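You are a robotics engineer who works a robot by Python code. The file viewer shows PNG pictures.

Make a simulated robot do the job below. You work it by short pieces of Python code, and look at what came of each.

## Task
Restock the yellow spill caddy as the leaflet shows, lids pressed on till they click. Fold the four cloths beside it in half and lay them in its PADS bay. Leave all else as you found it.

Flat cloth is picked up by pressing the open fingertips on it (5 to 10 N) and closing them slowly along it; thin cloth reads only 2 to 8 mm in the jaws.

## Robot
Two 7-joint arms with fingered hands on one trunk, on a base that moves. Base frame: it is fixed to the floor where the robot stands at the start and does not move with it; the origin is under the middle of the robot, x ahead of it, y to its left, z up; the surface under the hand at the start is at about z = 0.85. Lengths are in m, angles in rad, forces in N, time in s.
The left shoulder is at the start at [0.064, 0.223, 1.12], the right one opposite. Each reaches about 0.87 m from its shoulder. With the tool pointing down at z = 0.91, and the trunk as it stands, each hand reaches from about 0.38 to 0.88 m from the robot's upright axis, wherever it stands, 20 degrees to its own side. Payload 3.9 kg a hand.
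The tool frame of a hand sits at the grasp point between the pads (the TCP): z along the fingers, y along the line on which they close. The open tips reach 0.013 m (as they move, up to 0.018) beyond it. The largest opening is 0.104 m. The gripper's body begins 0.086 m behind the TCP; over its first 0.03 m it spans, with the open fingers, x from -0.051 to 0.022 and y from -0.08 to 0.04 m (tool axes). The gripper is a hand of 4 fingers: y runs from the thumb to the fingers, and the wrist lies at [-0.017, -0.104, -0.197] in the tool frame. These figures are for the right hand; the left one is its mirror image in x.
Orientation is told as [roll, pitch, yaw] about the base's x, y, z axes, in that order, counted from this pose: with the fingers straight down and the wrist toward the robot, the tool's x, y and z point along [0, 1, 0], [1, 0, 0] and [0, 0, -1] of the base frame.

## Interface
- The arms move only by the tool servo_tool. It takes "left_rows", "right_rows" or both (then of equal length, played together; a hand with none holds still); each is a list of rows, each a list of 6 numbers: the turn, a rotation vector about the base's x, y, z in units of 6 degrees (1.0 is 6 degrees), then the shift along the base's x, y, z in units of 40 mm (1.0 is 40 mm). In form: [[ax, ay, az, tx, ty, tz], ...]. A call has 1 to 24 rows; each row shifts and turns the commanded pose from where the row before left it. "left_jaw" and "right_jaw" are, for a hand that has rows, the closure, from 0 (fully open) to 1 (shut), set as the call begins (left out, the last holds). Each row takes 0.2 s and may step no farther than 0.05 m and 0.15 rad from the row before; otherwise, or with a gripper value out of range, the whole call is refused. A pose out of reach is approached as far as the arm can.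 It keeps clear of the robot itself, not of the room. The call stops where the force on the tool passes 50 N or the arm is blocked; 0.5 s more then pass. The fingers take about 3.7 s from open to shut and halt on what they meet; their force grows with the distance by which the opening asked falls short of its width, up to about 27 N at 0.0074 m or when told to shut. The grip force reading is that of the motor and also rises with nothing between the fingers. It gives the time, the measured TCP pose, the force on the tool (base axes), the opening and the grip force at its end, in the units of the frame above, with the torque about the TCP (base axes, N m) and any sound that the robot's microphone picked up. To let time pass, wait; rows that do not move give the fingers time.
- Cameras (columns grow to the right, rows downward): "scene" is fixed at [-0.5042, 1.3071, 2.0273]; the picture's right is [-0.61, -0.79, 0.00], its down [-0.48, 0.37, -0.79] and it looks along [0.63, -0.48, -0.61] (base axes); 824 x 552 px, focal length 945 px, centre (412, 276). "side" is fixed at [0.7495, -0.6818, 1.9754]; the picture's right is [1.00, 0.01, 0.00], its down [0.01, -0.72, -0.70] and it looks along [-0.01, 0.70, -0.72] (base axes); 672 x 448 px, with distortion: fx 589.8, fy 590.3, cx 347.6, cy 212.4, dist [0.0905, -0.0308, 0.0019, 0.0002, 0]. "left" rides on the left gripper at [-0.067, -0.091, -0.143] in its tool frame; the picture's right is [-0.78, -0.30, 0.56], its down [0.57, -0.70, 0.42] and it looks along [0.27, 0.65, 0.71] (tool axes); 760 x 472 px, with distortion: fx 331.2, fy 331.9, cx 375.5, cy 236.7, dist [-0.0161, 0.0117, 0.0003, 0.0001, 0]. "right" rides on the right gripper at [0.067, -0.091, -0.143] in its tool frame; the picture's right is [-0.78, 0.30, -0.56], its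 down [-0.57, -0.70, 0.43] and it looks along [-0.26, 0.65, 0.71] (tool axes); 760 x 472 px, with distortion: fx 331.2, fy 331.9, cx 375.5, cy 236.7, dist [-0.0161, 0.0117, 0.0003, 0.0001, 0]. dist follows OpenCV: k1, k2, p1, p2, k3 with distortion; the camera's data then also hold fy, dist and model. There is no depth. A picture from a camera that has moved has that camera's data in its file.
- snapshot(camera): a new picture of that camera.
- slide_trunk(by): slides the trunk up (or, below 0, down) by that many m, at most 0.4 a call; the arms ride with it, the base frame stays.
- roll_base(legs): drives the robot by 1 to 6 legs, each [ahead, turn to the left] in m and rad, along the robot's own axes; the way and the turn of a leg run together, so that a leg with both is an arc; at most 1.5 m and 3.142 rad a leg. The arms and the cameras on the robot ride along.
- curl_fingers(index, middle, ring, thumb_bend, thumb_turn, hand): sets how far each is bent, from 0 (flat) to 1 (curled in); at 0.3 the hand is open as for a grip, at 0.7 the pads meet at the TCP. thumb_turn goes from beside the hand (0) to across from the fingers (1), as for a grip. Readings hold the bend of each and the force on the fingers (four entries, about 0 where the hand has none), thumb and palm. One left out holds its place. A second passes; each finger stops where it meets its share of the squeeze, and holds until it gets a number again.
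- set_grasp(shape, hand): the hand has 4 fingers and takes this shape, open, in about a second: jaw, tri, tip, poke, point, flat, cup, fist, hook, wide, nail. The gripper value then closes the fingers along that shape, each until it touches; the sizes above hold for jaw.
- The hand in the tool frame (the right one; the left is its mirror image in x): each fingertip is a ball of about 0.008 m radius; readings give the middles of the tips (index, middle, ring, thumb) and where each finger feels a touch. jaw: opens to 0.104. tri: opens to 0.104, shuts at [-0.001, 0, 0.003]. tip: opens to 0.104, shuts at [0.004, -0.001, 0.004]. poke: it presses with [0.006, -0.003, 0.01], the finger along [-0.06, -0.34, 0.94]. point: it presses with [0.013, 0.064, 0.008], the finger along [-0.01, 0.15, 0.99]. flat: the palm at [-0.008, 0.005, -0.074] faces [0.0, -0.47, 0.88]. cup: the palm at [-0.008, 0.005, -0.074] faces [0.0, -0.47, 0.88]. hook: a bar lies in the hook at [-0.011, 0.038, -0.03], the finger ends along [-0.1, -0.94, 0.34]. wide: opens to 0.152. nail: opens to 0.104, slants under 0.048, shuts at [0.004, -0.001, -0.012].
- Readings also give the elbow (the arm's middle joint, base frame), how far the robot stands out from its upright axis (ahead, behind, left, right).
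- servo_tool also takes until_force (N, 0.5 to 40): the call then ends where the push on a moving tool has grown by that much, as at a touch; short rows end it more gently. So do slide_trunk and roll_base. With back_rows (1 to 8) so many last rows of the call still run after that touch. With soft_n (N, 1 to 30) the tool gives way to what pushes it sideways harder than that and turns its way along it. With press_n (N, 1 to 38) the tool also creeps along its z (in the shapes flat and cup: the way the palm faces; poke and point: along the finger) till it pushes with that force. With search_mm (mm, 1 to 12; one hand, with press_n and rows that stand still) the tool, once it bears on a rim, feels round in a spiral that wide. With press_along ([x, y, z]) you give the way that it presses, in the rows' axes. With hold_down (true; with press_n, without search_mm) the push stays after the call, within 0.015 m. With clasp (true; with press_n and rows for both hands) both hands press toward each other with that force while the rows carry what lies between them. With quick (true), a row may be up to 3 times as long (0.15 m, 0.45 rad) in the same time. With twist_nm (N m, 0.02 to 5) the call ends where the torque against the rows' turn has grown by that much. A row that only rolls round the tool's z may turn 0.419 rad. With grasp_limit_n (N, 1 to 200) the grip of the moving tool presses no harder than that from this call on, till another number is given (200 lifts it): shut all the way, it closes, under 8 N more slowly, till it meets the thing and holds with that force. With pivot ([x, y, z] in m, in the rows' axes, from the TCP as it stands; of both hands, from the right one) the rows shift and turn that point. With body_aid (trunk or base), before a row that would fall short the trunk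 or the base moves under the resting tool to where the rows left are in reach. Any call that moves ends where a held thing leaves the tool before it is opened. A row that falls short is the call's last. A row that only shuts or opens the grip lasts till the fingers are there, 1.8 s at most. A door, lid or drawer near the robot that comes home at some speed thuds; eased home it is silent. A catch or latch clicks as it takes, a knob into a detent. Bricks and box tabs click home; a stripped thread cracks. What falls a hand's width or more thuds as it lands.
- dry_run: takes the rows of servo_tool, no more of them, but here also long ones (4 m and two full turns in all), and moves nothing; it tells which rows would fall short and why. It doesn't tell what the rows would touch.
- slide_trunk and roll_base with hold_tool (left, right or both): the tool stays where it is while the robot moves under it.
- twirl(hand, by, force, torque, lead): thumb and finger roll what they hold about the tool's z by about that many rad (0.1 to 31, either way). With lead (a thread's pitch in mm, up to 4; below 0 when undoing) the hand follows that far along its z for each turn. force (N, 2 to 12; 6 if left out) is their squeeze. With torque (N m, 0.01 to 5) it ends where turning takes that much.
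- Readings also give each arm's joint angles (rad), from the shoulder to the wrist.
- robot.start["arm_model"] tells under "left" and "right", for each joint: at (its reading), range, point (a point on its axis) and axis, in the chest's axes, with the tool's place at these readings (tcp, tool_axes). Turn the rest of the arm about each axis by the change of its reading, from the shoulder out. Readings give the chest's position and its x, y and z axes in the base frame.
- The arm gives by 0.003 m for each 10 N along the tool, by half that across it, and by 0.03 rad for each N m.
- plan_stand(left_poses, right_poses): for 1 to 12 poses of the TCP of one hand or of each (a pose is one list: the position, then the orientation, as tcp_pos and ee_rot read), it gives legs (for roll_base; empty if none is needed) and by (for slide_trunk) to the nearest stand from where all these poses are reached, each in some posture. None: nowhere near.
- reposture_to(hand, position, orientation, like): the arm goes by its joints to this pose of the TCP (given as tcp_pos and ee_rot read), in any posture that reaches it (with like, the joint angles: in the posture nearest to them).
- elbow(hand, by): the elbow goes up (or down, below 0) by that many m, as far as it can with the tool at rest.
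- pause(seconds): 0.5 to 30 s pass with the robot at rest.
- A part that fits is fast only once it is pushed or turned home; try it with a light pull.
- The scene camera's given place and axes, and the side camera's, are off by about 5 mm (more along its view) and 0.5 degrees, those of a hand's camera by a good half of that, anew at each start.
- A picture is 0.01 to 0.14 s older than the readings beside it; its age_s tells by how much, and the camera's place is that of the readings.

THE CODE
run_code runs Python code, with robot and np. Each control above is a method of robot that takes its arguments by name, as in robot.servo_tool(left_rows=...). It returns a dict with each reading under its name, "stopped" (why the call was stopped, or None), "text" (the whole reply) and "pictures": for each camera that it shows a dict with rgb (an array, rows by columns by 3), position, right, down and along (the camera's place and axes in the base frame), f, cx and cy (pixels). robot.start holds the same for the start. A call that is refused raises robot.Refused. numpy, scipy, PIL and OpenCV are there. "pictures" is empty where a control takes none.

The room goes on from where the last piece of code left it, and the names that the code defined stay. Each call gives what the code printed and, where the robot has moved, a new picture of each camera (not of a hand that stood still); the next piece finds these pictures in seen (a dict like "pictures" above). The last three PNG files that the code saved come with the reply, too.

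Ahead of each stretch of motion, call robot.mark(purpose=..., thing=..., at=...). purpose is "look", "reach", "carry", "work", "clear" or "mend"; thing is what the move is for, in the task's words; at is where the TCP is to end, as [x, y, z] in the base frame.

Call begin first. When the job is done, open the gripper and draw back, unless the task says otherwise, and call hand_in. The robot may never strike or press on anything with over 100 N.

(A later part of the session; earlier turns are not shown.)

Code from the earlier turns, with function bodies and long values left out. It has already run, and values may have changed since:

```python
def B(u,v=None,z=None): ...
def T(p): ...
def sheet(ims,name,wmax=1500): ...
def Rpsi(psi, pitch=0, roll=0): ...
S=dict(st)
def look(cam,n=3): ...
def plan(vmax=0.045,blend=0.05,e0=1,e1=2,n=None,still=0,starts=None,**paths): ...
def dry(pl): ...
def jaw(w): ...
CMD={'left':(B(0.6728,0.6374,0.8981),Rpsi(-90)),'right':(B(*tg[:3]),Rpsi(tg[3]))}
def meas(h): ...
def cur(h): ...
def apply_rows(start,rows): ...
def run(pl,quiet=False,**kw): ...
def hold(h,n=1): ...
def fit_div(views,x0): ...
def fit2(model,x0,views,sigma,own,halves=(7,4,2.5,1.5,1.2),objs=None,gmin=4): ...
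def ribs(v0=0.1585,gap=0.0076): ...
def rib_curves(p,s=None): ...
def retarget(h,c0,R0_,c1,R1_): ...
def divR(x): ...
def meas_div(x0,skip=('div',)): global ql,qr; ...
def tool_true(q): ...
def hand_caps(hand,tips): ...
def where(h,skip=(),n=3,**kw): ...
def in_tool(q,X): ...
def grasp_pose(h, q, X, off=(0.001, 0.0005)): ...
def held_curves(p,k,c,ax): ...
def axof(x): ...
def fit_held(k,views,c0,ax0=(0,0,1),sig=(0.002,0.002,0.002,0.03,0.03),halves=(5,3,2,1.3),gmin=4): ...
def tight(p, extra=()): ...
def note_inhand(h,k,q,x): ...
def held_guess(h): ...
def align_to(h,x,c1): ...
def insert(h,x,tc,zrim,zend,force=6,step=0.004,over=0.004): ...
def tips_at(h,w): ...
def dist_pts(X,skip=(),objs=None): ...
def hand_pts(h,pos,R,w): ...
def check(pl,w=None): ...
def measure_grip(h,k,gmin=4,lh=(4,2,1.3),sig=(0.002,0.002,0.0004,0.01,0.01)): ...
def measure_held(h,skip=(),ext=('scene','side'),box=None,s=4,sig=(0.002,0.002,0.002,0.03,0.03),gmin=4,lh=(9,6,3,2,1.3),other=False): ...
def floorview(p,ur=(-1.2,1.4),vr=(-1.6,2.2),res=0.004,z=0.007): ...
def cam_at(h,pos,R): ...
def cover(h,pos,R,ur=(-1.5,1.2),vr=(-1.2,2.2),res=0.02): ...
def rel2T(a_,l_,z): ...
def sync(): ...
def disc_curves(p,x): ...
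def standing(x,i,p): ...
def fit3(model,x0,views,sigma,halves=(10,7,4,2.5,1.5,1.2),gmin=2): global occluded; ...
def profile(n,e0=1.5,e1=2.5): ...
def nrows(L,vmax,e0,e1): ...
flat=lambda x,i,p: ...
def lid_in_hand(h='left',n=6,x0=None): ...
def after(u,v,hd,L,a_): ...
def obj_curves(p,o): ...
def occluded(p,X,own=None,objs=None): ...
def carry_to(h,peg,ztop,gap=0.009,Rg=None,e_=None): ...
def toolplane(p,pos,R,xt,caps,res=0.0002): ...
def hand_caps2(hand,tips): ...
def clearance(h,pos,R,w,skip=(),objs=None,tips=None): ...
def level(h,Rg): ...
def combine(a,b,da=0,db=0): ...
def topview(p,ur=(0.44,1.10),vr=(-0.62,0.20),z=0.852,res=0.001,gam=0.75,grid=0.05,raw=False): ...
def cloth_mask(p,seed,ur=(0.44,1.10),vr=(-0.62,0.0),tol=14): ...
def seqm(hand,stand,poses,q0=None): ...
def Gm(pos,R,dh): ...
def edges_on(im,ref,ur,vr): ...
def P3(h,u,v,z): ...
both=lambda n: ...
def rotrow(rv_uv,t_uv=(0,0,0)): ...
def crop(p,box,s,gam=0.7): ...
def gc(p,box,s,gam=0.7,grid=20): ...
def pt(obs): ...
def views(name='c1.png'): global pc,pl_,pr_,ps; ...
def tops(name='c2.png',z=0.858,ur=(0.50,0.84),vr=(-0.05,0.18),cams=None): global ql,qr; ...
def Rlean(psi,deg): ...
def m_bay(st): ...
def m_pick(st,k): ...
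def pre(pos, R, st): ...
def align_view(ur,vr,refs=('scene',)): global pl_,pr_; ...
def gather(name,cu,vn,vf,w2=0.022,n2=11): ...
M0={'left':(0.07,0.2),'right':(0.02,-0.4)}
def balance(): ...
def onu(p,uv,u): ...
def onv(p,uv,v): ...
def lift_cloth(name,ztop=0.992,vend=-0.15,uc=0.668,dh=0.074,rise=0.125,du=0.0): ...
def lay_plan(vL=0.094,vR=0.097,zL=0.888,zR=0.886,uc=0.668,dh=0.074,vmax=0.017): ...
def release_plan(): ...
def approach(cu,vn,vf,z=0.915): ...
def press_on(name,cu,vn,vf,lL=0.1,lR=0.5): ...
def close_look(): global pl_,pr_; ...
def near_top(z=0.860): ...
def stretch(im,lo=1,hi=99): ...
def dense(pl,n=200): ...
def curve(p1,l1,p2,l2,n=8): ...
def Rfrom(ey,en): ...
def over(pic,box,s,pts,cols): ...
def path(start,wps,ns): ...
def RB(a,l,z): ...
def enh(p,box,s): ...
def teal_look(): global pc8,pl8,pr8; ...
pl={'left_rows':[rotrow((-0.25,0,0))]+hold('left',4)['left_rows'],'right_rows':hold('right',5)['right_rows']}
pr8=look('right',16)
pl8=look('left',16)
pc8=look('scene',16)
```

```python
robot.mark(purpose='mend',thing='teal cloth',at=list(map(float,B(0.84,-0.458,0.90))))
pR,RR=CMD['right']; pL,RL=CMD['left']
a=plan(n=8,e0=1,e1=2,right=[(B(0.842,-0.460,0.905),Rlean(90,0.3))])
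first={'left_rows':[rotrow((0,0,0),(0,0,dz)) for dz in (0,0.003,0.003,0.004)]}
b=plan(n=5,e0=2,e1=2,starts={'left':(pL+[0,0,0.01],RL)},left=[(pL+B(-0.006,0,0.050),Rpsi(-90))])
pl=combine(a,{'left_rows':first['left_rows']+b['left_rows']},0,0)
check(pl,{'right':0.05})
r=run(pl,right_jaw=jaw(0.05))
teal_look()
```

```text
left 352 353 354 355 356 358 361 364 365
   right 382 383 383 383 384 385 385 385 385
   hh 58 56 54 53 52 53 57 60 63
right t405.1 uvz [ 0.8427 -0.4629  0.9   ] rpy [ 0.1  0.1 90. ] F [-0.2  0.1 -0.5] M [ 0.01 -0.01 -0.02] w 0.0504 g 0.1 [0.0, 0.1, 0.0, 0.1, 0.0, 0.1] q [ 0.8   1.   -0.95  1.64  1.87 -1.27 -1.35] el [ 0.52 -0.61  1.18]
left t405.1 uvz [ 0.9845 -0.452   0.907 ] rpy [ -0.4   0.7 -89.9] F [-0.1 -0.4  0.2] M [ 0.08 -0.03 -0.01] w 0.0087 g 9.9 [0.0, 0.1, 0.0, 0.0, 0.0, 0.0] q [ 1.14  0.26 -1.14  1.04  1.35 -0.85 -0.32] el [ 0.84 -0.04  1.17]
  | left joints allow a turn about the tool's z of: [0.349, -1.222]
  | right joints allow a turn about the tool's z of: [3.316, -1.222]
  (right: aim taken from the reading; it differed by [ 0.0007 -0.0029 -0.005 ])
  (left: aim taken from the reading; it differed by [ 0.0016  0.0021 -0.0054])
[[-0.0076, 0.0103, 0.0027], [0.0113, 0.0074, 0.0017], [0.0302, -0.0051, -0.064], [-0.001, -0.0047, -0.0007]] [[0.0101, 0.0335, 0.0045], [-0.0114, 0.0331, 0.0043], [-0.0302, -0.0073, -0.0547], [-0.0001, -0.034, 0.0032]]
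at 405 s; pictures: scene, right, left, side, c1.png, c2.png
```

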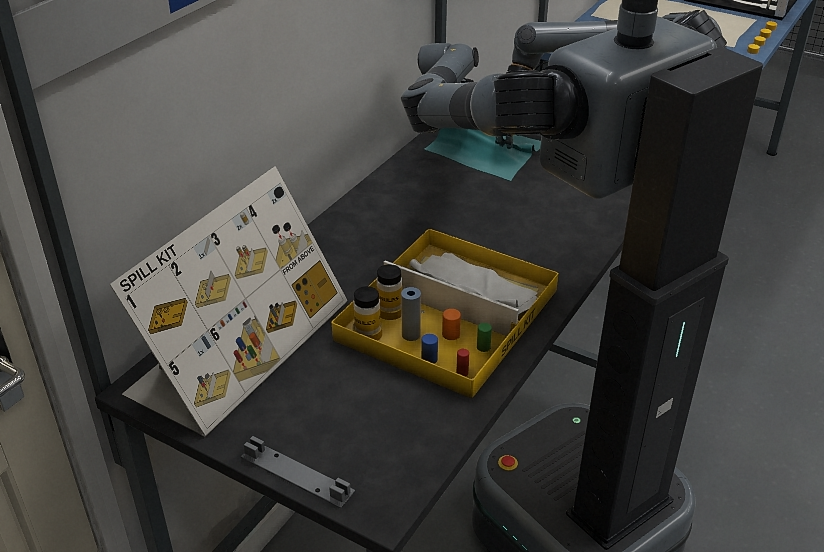

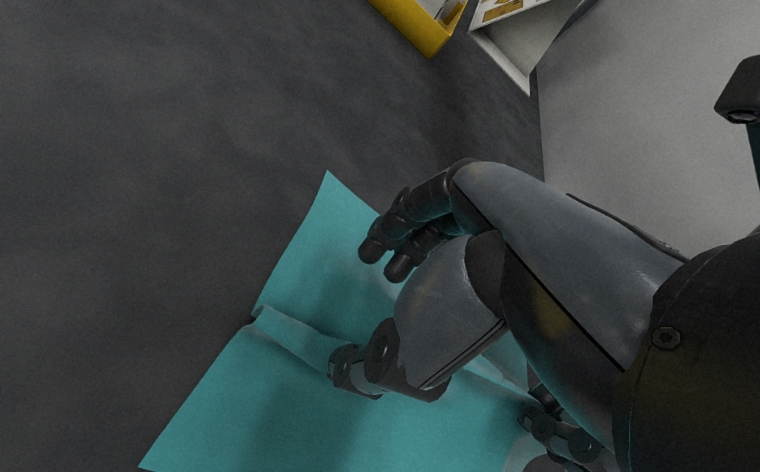

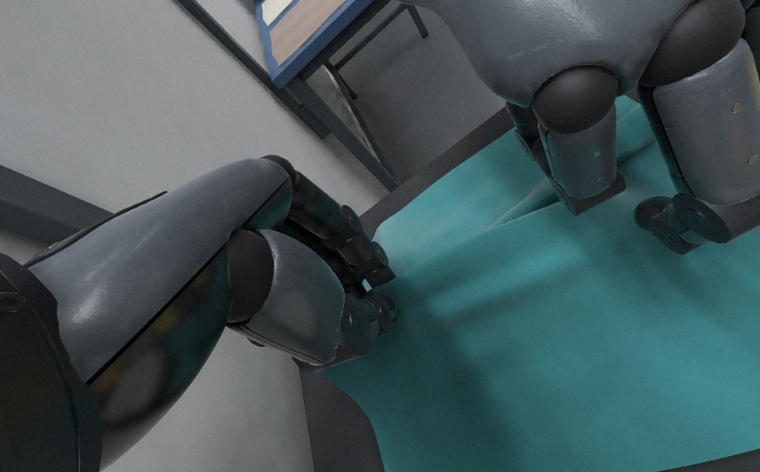

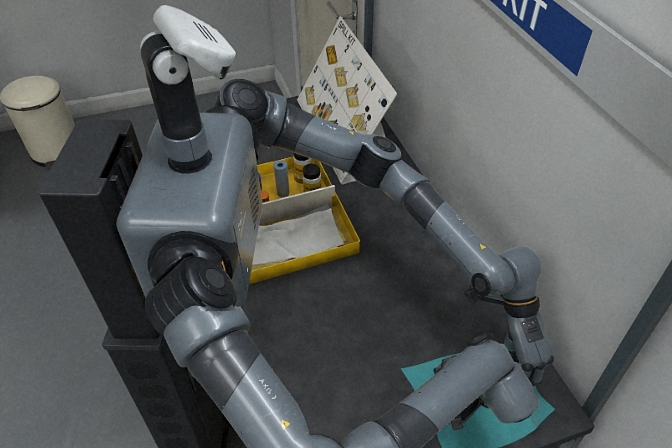

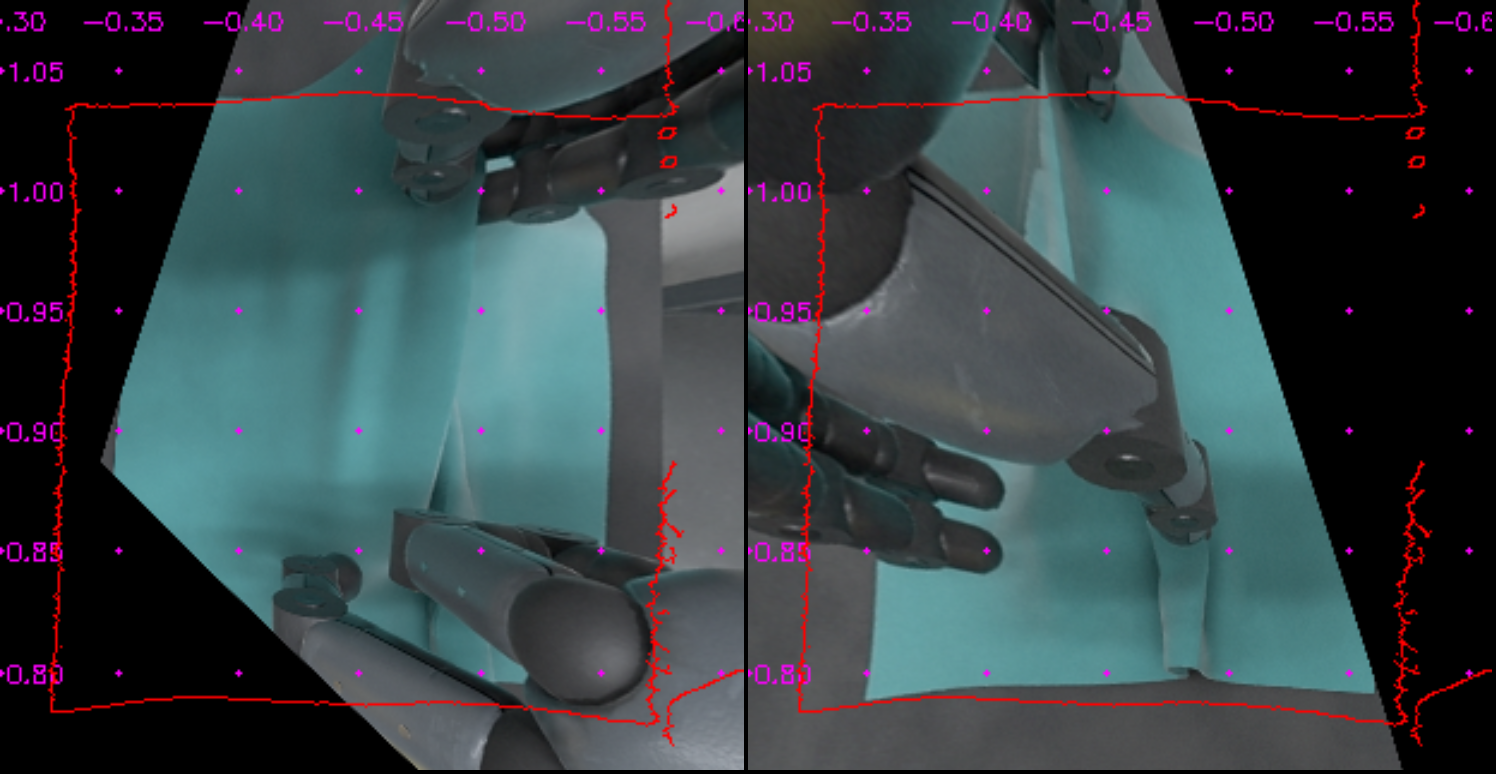

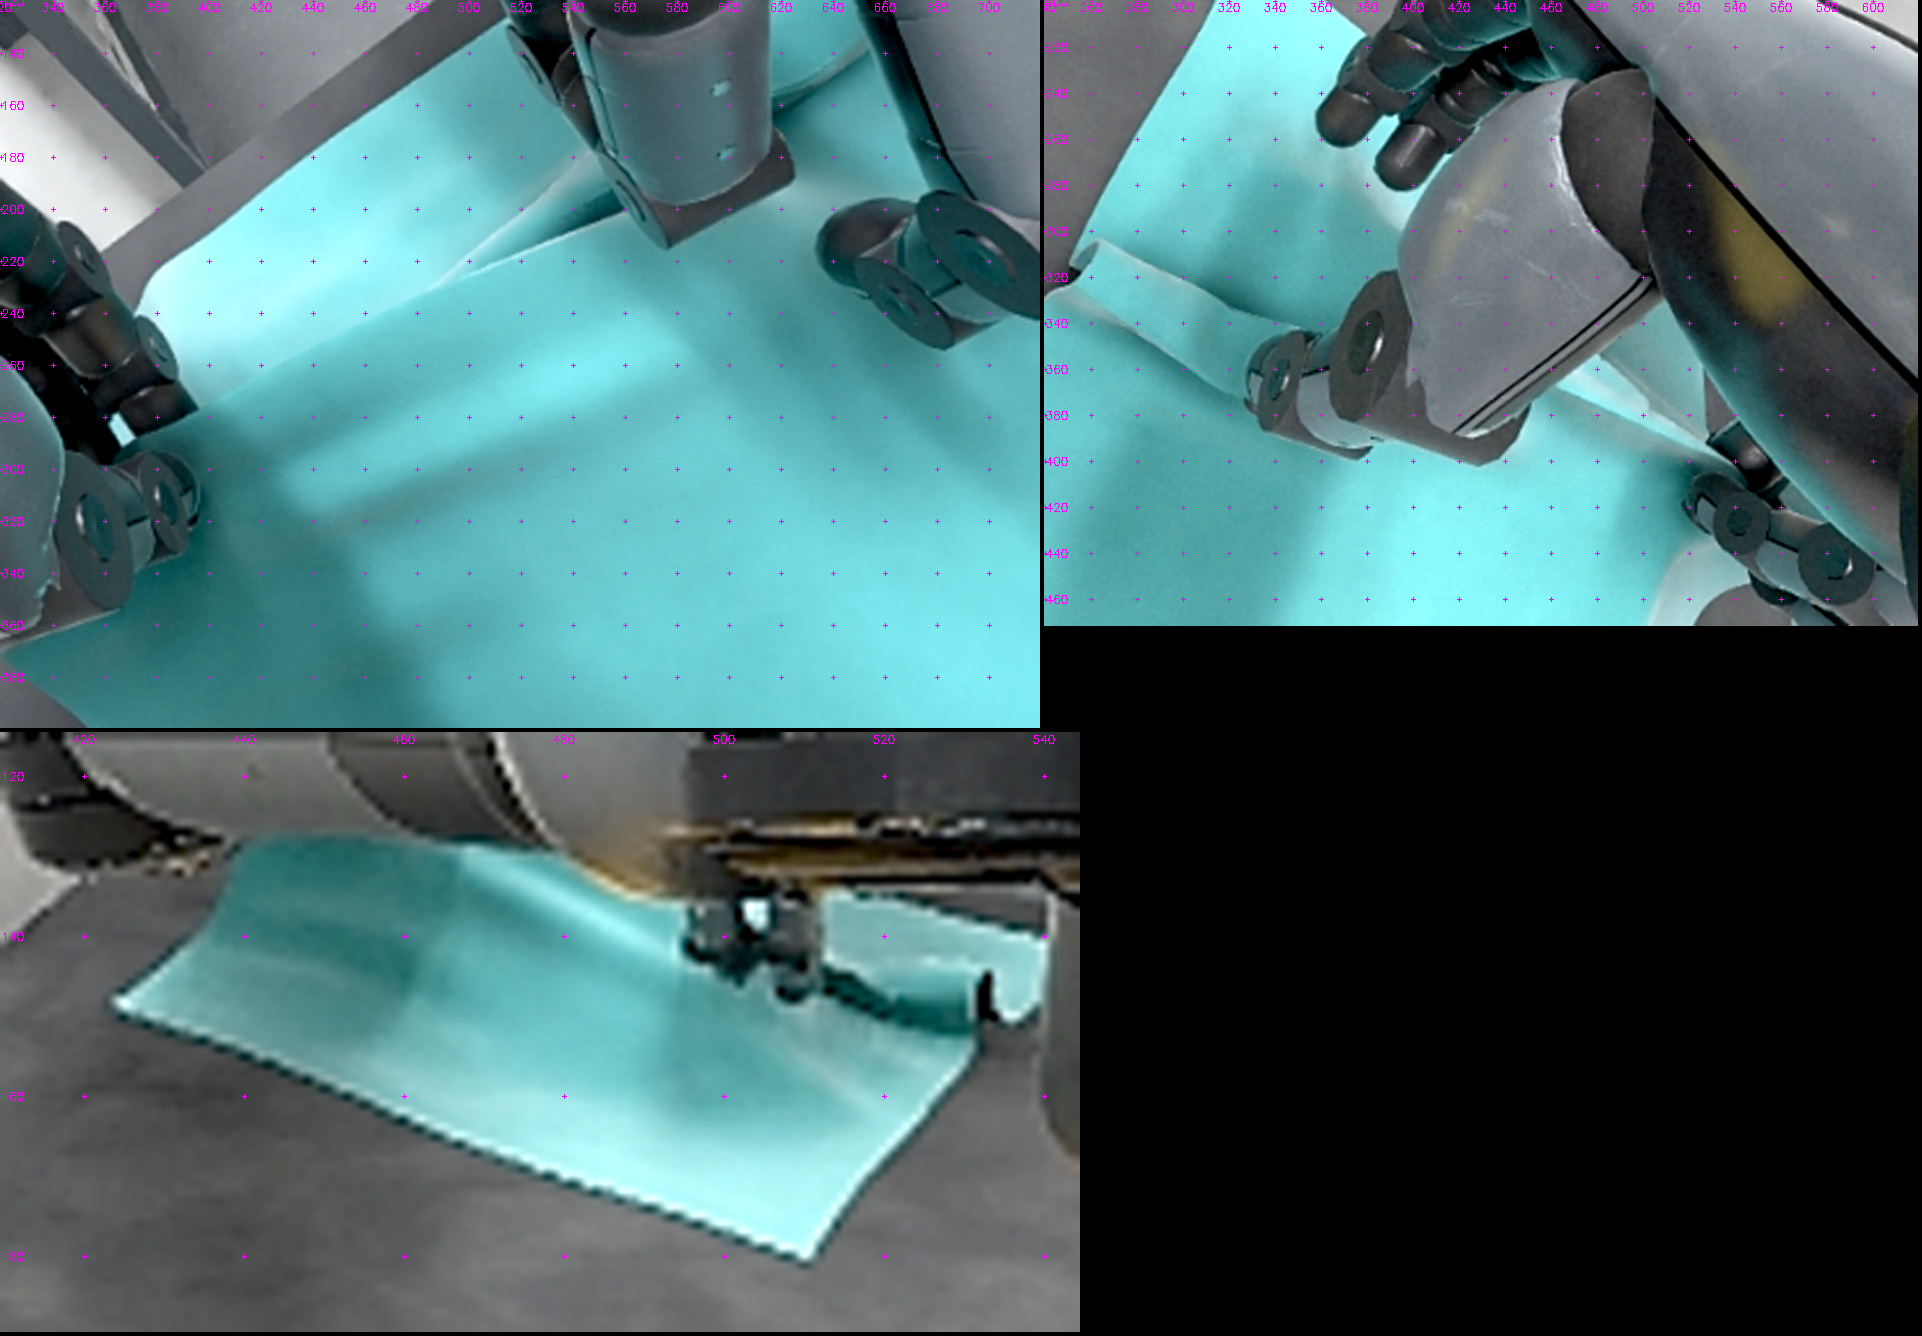

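```python
R90=Rlean(90,0.3)
pl=plan(vmax=0.02,e0=2,e1=2,blend=0.02,right=[(B(0.822,-0.527,0.892),R90),(B(0.820,-0.528,0.869),R90)])
test={'right_rows':pl['right_rows']+[rotrow((0,0,0),(0.006,-0.026,-0.005))]}
r=dry(test)
if 'every row is in reach' in r['text']:
    robot.mark(purpose='mend',thing='teal cloth',at=list(map(float,B(0.826,-0.553,0.865))))
    r=run(pl,right_jaw=jaw(0.022))
    r=run({'right_rows':hold('right',3)['right_rows']+[rotrow((0,0,0),(0.0006*k,-0.0026*k,0)) for k in (1,2,2,2,2,1)]},press_n=3)
    teal_look()
```

```text
DRY {'right_rows': 8} every row is in reach
right fingertips at the last pose, as now bent (base frame): [[0.947, -0.199, 0.86], [0.967, -0.192, 0.86], [0.999, -0.223, 0.918], [0.98, -0.258, 0.861]]
right t406.9 uvz [ 0.8196 -0.529   0.8686] rpy [-0.3 -0.3 90. ] F [-0.3  0.1 -0.3] M [-0.   -0.03 -0.02] w 0.0234 g 0.0 [0.0, 0.0, 0.0, 0.0, 0.0, 0.0] q [ 0.75  1.04 -0.94  1.5   1.92 -1.31 -1.56] el [ 0.5  -0.61  1.18]
  | right joints allow a turn about the tool's z of: [3.316, -1.92]
right t409.2 uvz [ 0.8261 -0.5528  0.8663] rpy [-0.3 -0.4 90. ] F [-0.5  2.2  2.9] M [-0.03 -0.01 -0.03] w 0.0231 g 0.1 [0.0, 0.0, 0.0, 0.0, 0.0, 0.1] q [ 0.77  1.01 -0.92  1.38  1.93 -1.36 -1.63] el [ 0.51 -0.61  1.18]
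  | right joints allow a turn about the tool's z of: [1.047, -1.92]
  (right: aim taken from the reading; it differed by [ 0.0001  0.0012 -0.0027])
[[-0.0076, 0.0103, 0.0027], [0.0113, 0.0074, 0.0017], [0.0302, -0.0051, -0.064], [-0.001, -0.0047, -0.0007]] [[0.0081, 0.0189, 0.0043], [-0.011, 0.0196, 0.004], [-0.0302, -0.0073, -0.0547], [0.0001, -0.0196, 0.0035]]
at 409 s; pictures: scene, right, side, c1.png, c2.png
```

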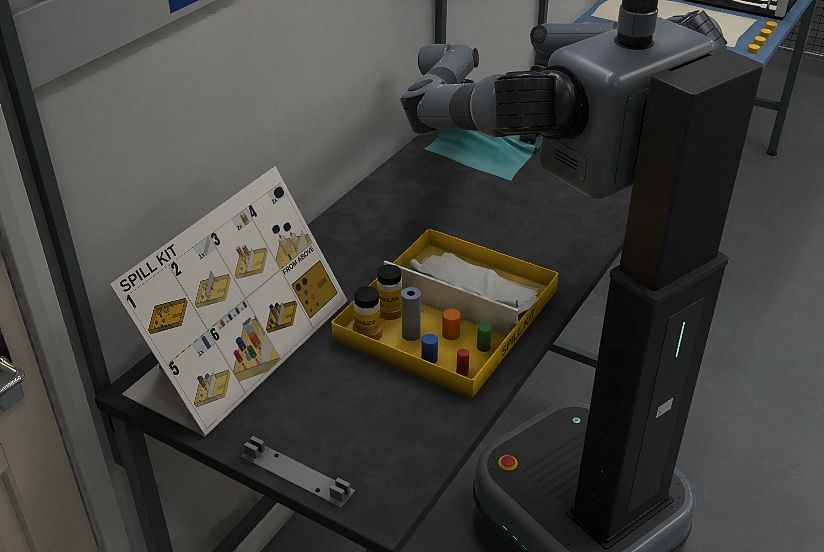

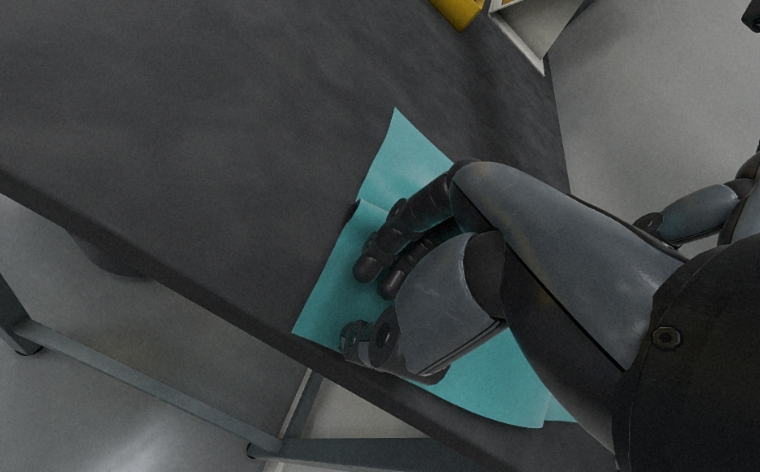

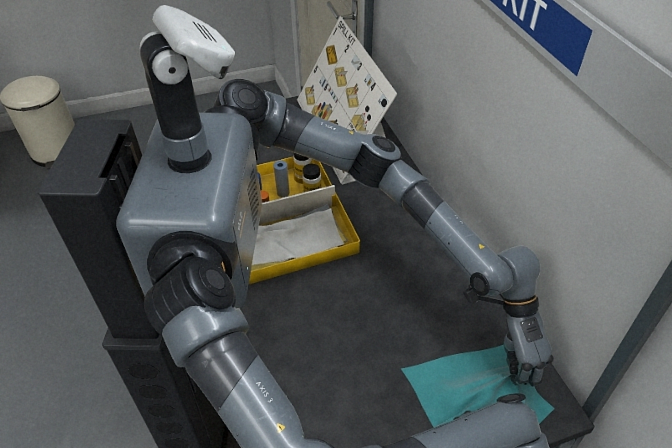

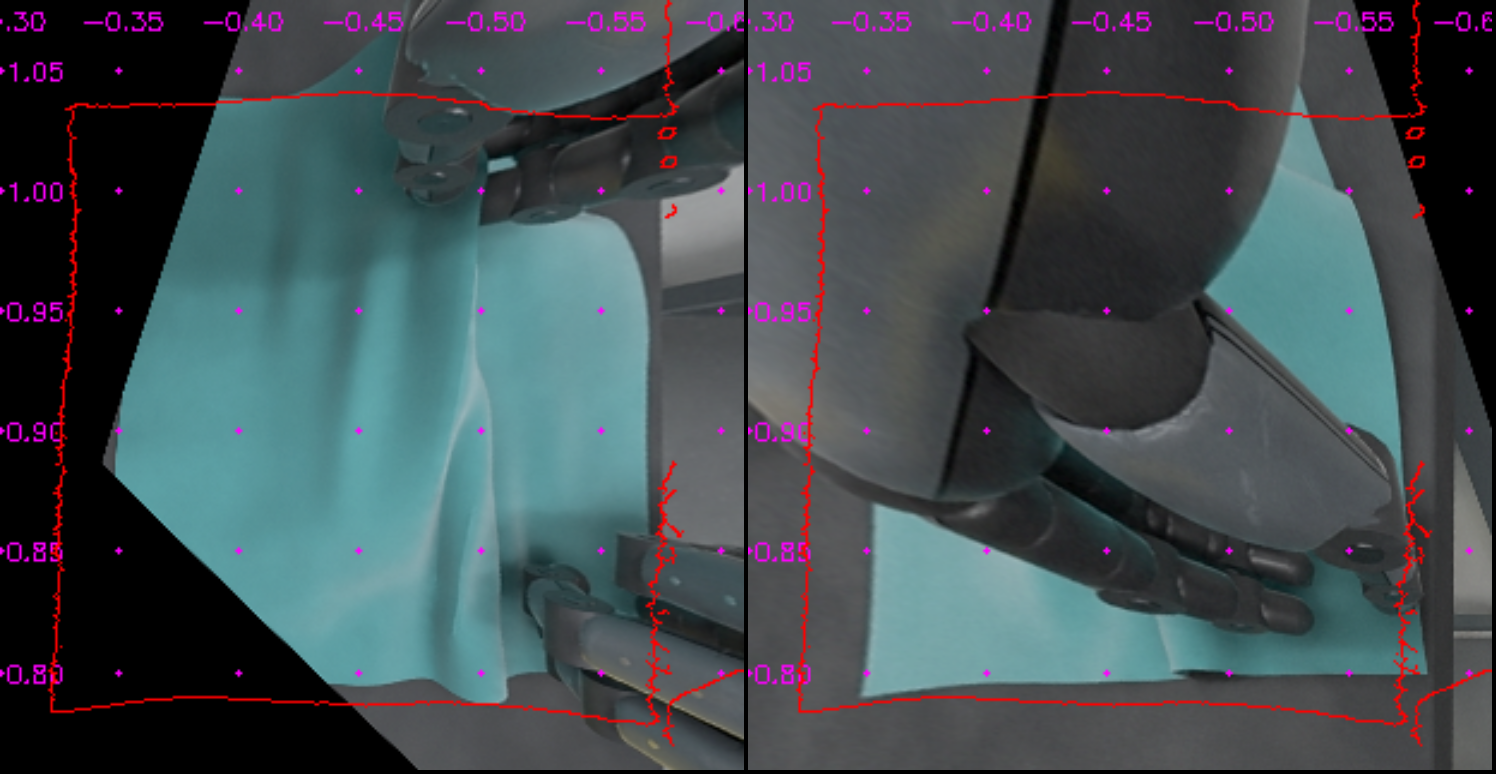

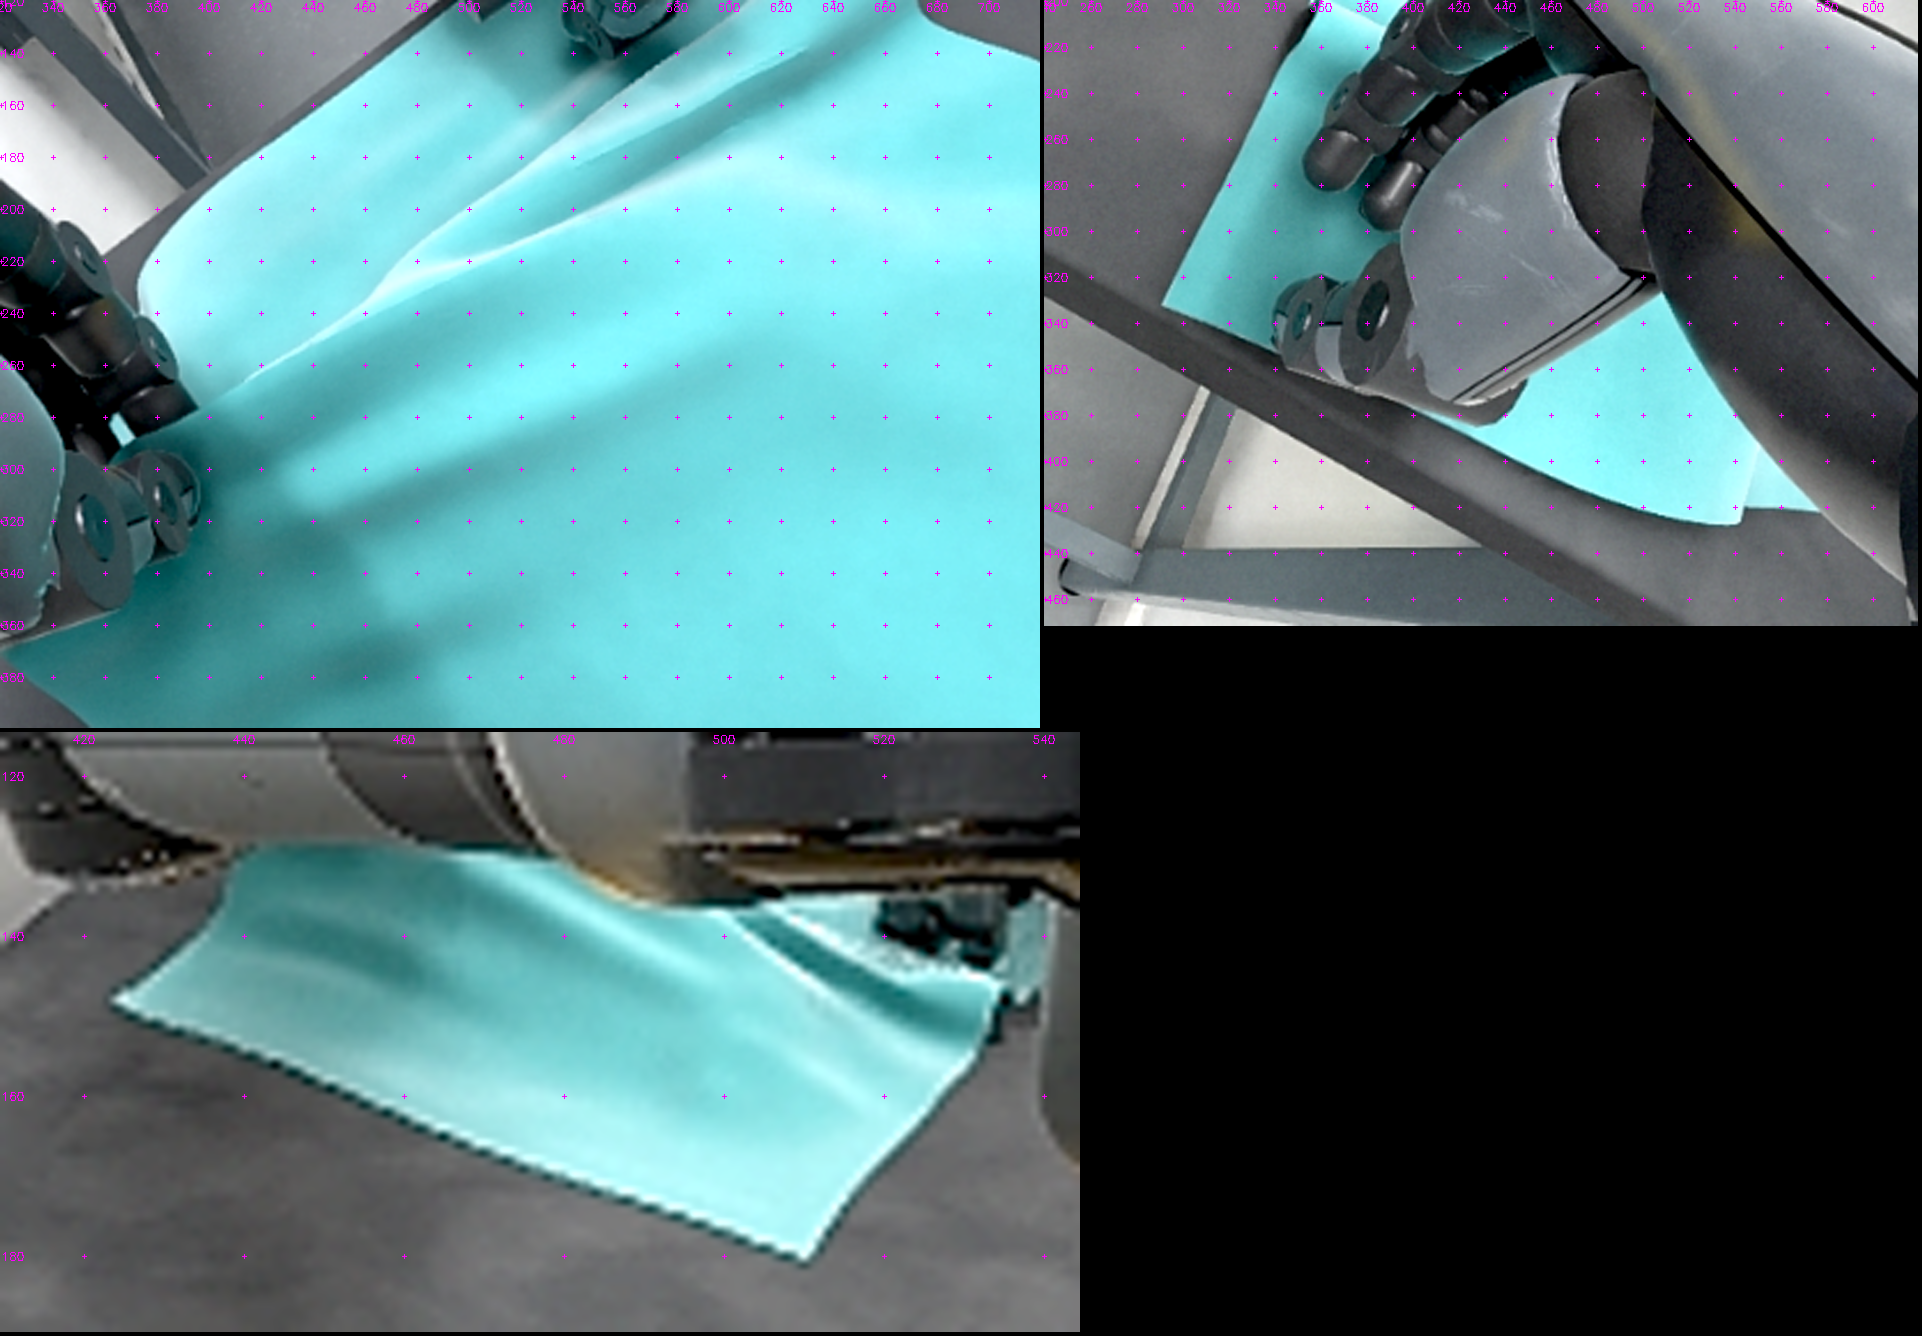

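```python
r=run({'right_rows':[rotrow((-0.15,0,0),(0.0005*k,-0.0029*k,0)) for k in (1,2,2,1)]},press_n=3)
teal_look()
```

```text
right t410.6 uvz [ 0.8289 -0.5699  0.8663] rpy [-0.2 -0.1 90.1] F [-0.7  2.4  2.6] M [ 0.09 -0.    0.03] w 0.0246 g 6.3 [0.1, 0.0, 0.1, 0.0, 0.0, 0.1] q [ 0.78  0.99 -0.92  1.31  1.93 -1.39 -1.67] el [ 0.52 -0.61  1.18]
  | right joints allow a turn about the tool's z of: [3.491, -1.745]
  (right: aim taken from the reading; it differed by [-0.0003  0.0003  0.    ])
[[-0.0076, 0.0103, 0.0027], [0.0113, 0.0074, 0.0017], [0.0302, -0.0051, -0.064], [-0.001, -0.0047, -0.0007]] [[0.009, 0.0188, 0.0039], [-0.0109, 0.0204, 0.0033], [-0.0302, -0.0073, -0.0547], [0.0001, -0.0207, 0.0024]]
at 411 s; pictures: scene, right, side, c1.png, c2.png
```

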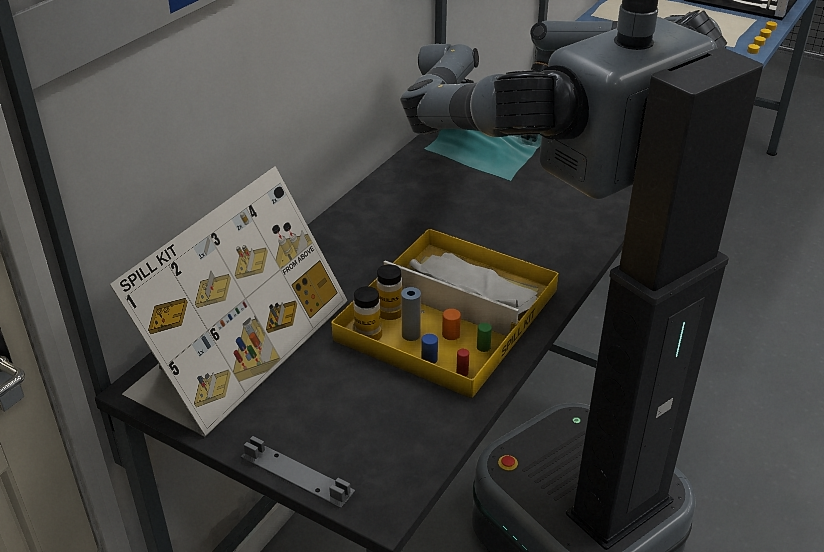

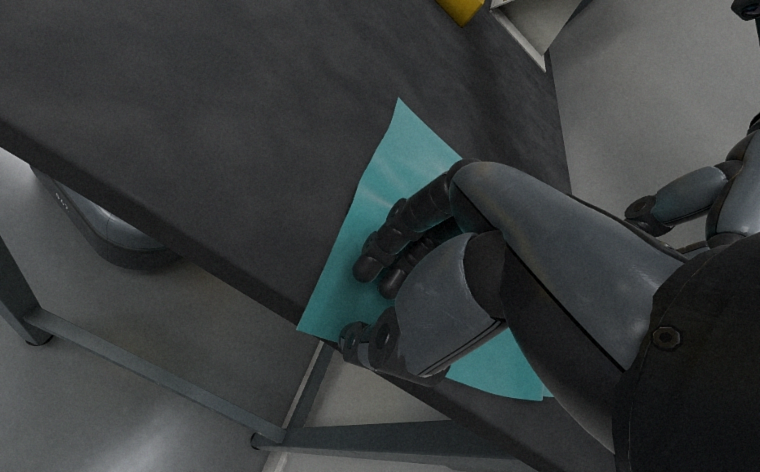

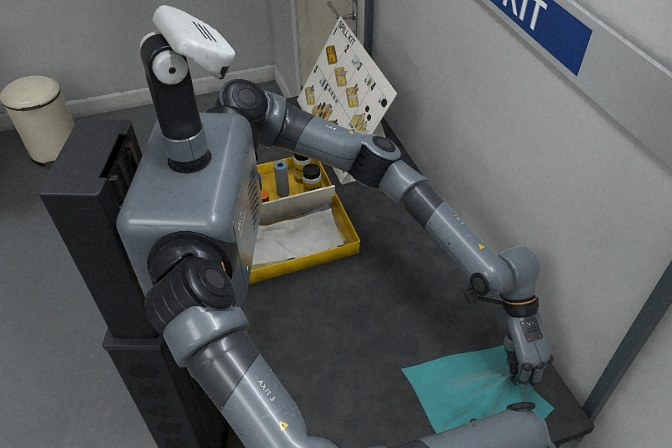

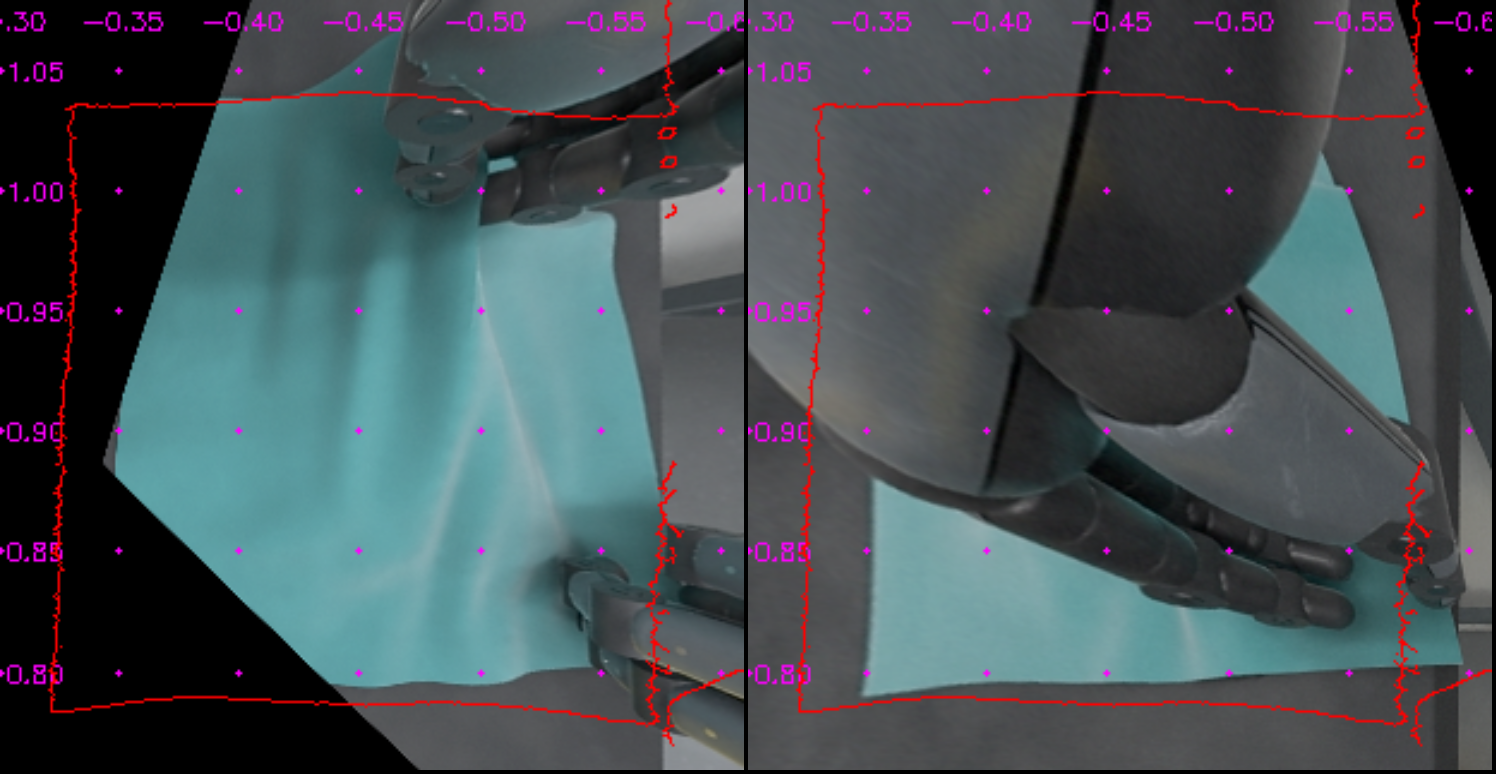

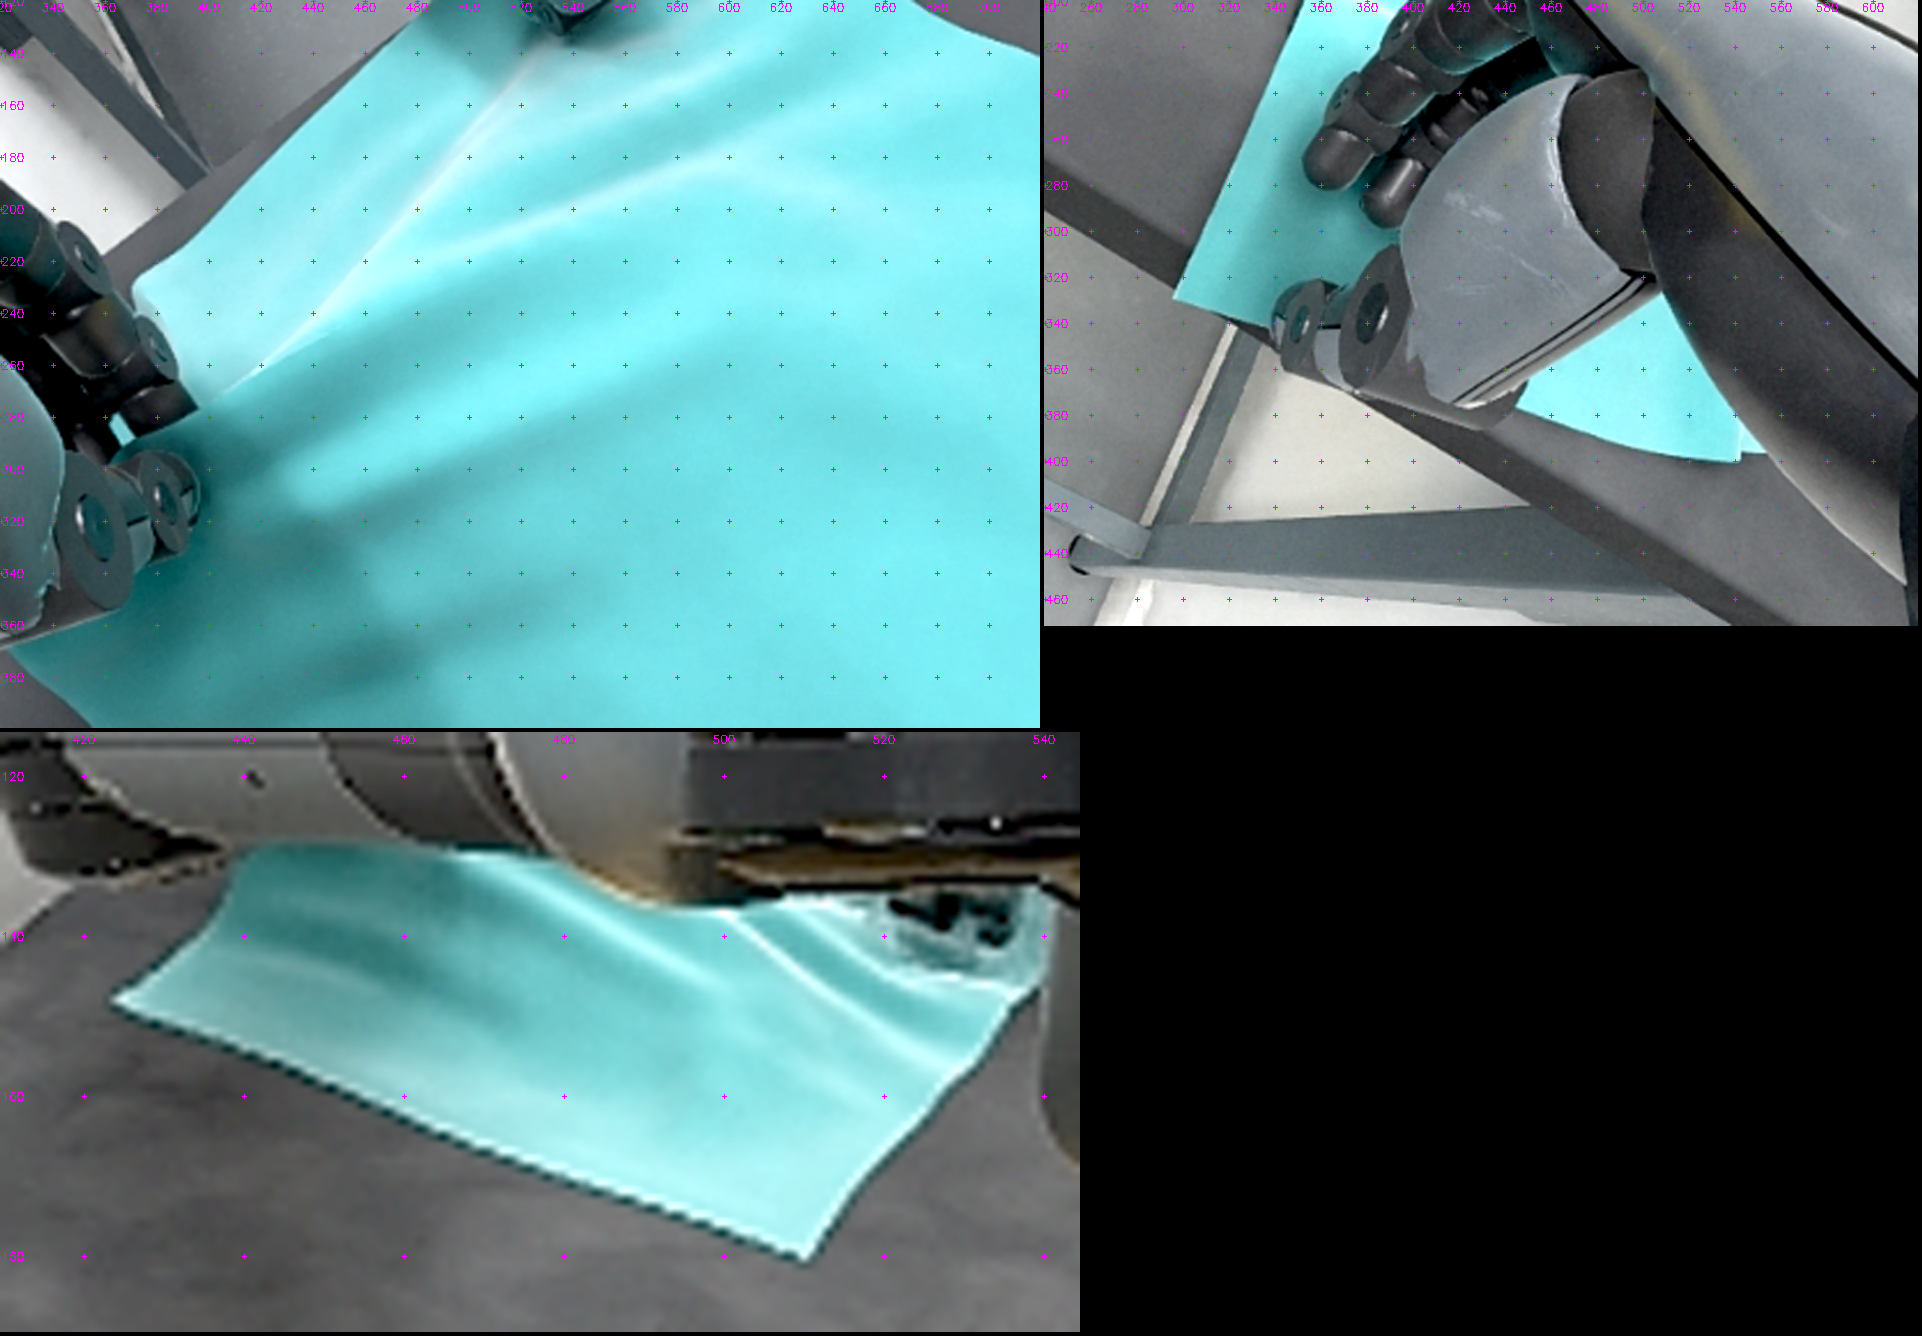

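```python
Rg=Rlean(95,0.3)
gR=(P3('right',0.849,-0.471,0.871),Rg)
robot.mark(purpose='reach',thing='teal cloth',at=list(map(float,gR[0]-[0,0,0.007])))
pl=plan(vmax=0.022,e0=2,e1=3,blend=0.02,right=[(CMD['right'][0]+B(0.002,0.006,0.036),CMD['right'][1]),(gR[0]+B(-0.002,-0.004,0.032),Rg),gR])
check(pl,{'right':0.05})
r=run(pl,right_jaw=jaw(0.052))
M0['right']=(T(S['right_torque'])[0],T(S['right_wrist_force'])[2])
r=run(hold('right',6),press_n=7); print(balance()['right'],T(S['left_wrist_force']))
teal_look()
```

```text
right 491 489 479 461 442 423 404 398 396 396
   hh 97 96 88 78 70 66 62 61 61 61
right t413.0 uvz [ 0.8514 -0.4744  0.8696] rpy [ 0.2  0.  94.7] F [-0.1 -0.1 -0.3] M [ 0.02 -0.01  0.  ] w 0.0522 g 0.1 [0.0, 0.0, 0.0, 0.1, 0.0, 0.1] q [ 0.81  0.9  -0.97  1.47  1.85 -1.33 -1.5 ] el [ 0.54 -0.59  1.17]
  | right joints allow a turn about the tool's z of: [3.316, -1.047]
right t414.7 uvz [ 0.8517 -0.4747  0.8649] rpy [-0.1 -0.1 94.9] F [-1.  -1.1  7. ] M [0.14 0.03 0.08] w 0.0522 g 0.1 [0.0, 0.0, 0.1, 0.1, 0.1, 0.0] q [ 0.81  0.89 -0.97  1.45  1.85 -1.33 -1.52] el [ 0.54 -0.59  1.16]
  | right joints allow a turn about the tool's z of: [3.491, -1.047]
  (right: aim taken from the reading; it differed by [ 0.0007 -0.0017 -0.0061])
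0.018395084523194705 [-0.3638 -0.397   0.2   ]
[[-0.0076, 0.0103, 0.0027], [0.0113, 0.0074, 0.0017], [0.0302, -0.0051, -0.064], [-0.001, -0.0047, -0.0007]] [[0.0106, 0.0341, 0.0044], [-0.0105, 0.0335, 0.0047], [-0.0302, -0.0073, -0.0547], [-0.0003, -0.0343, 0.0021]]
at 415 s; pictures: scene, right, side, c1.png, c2.png
```

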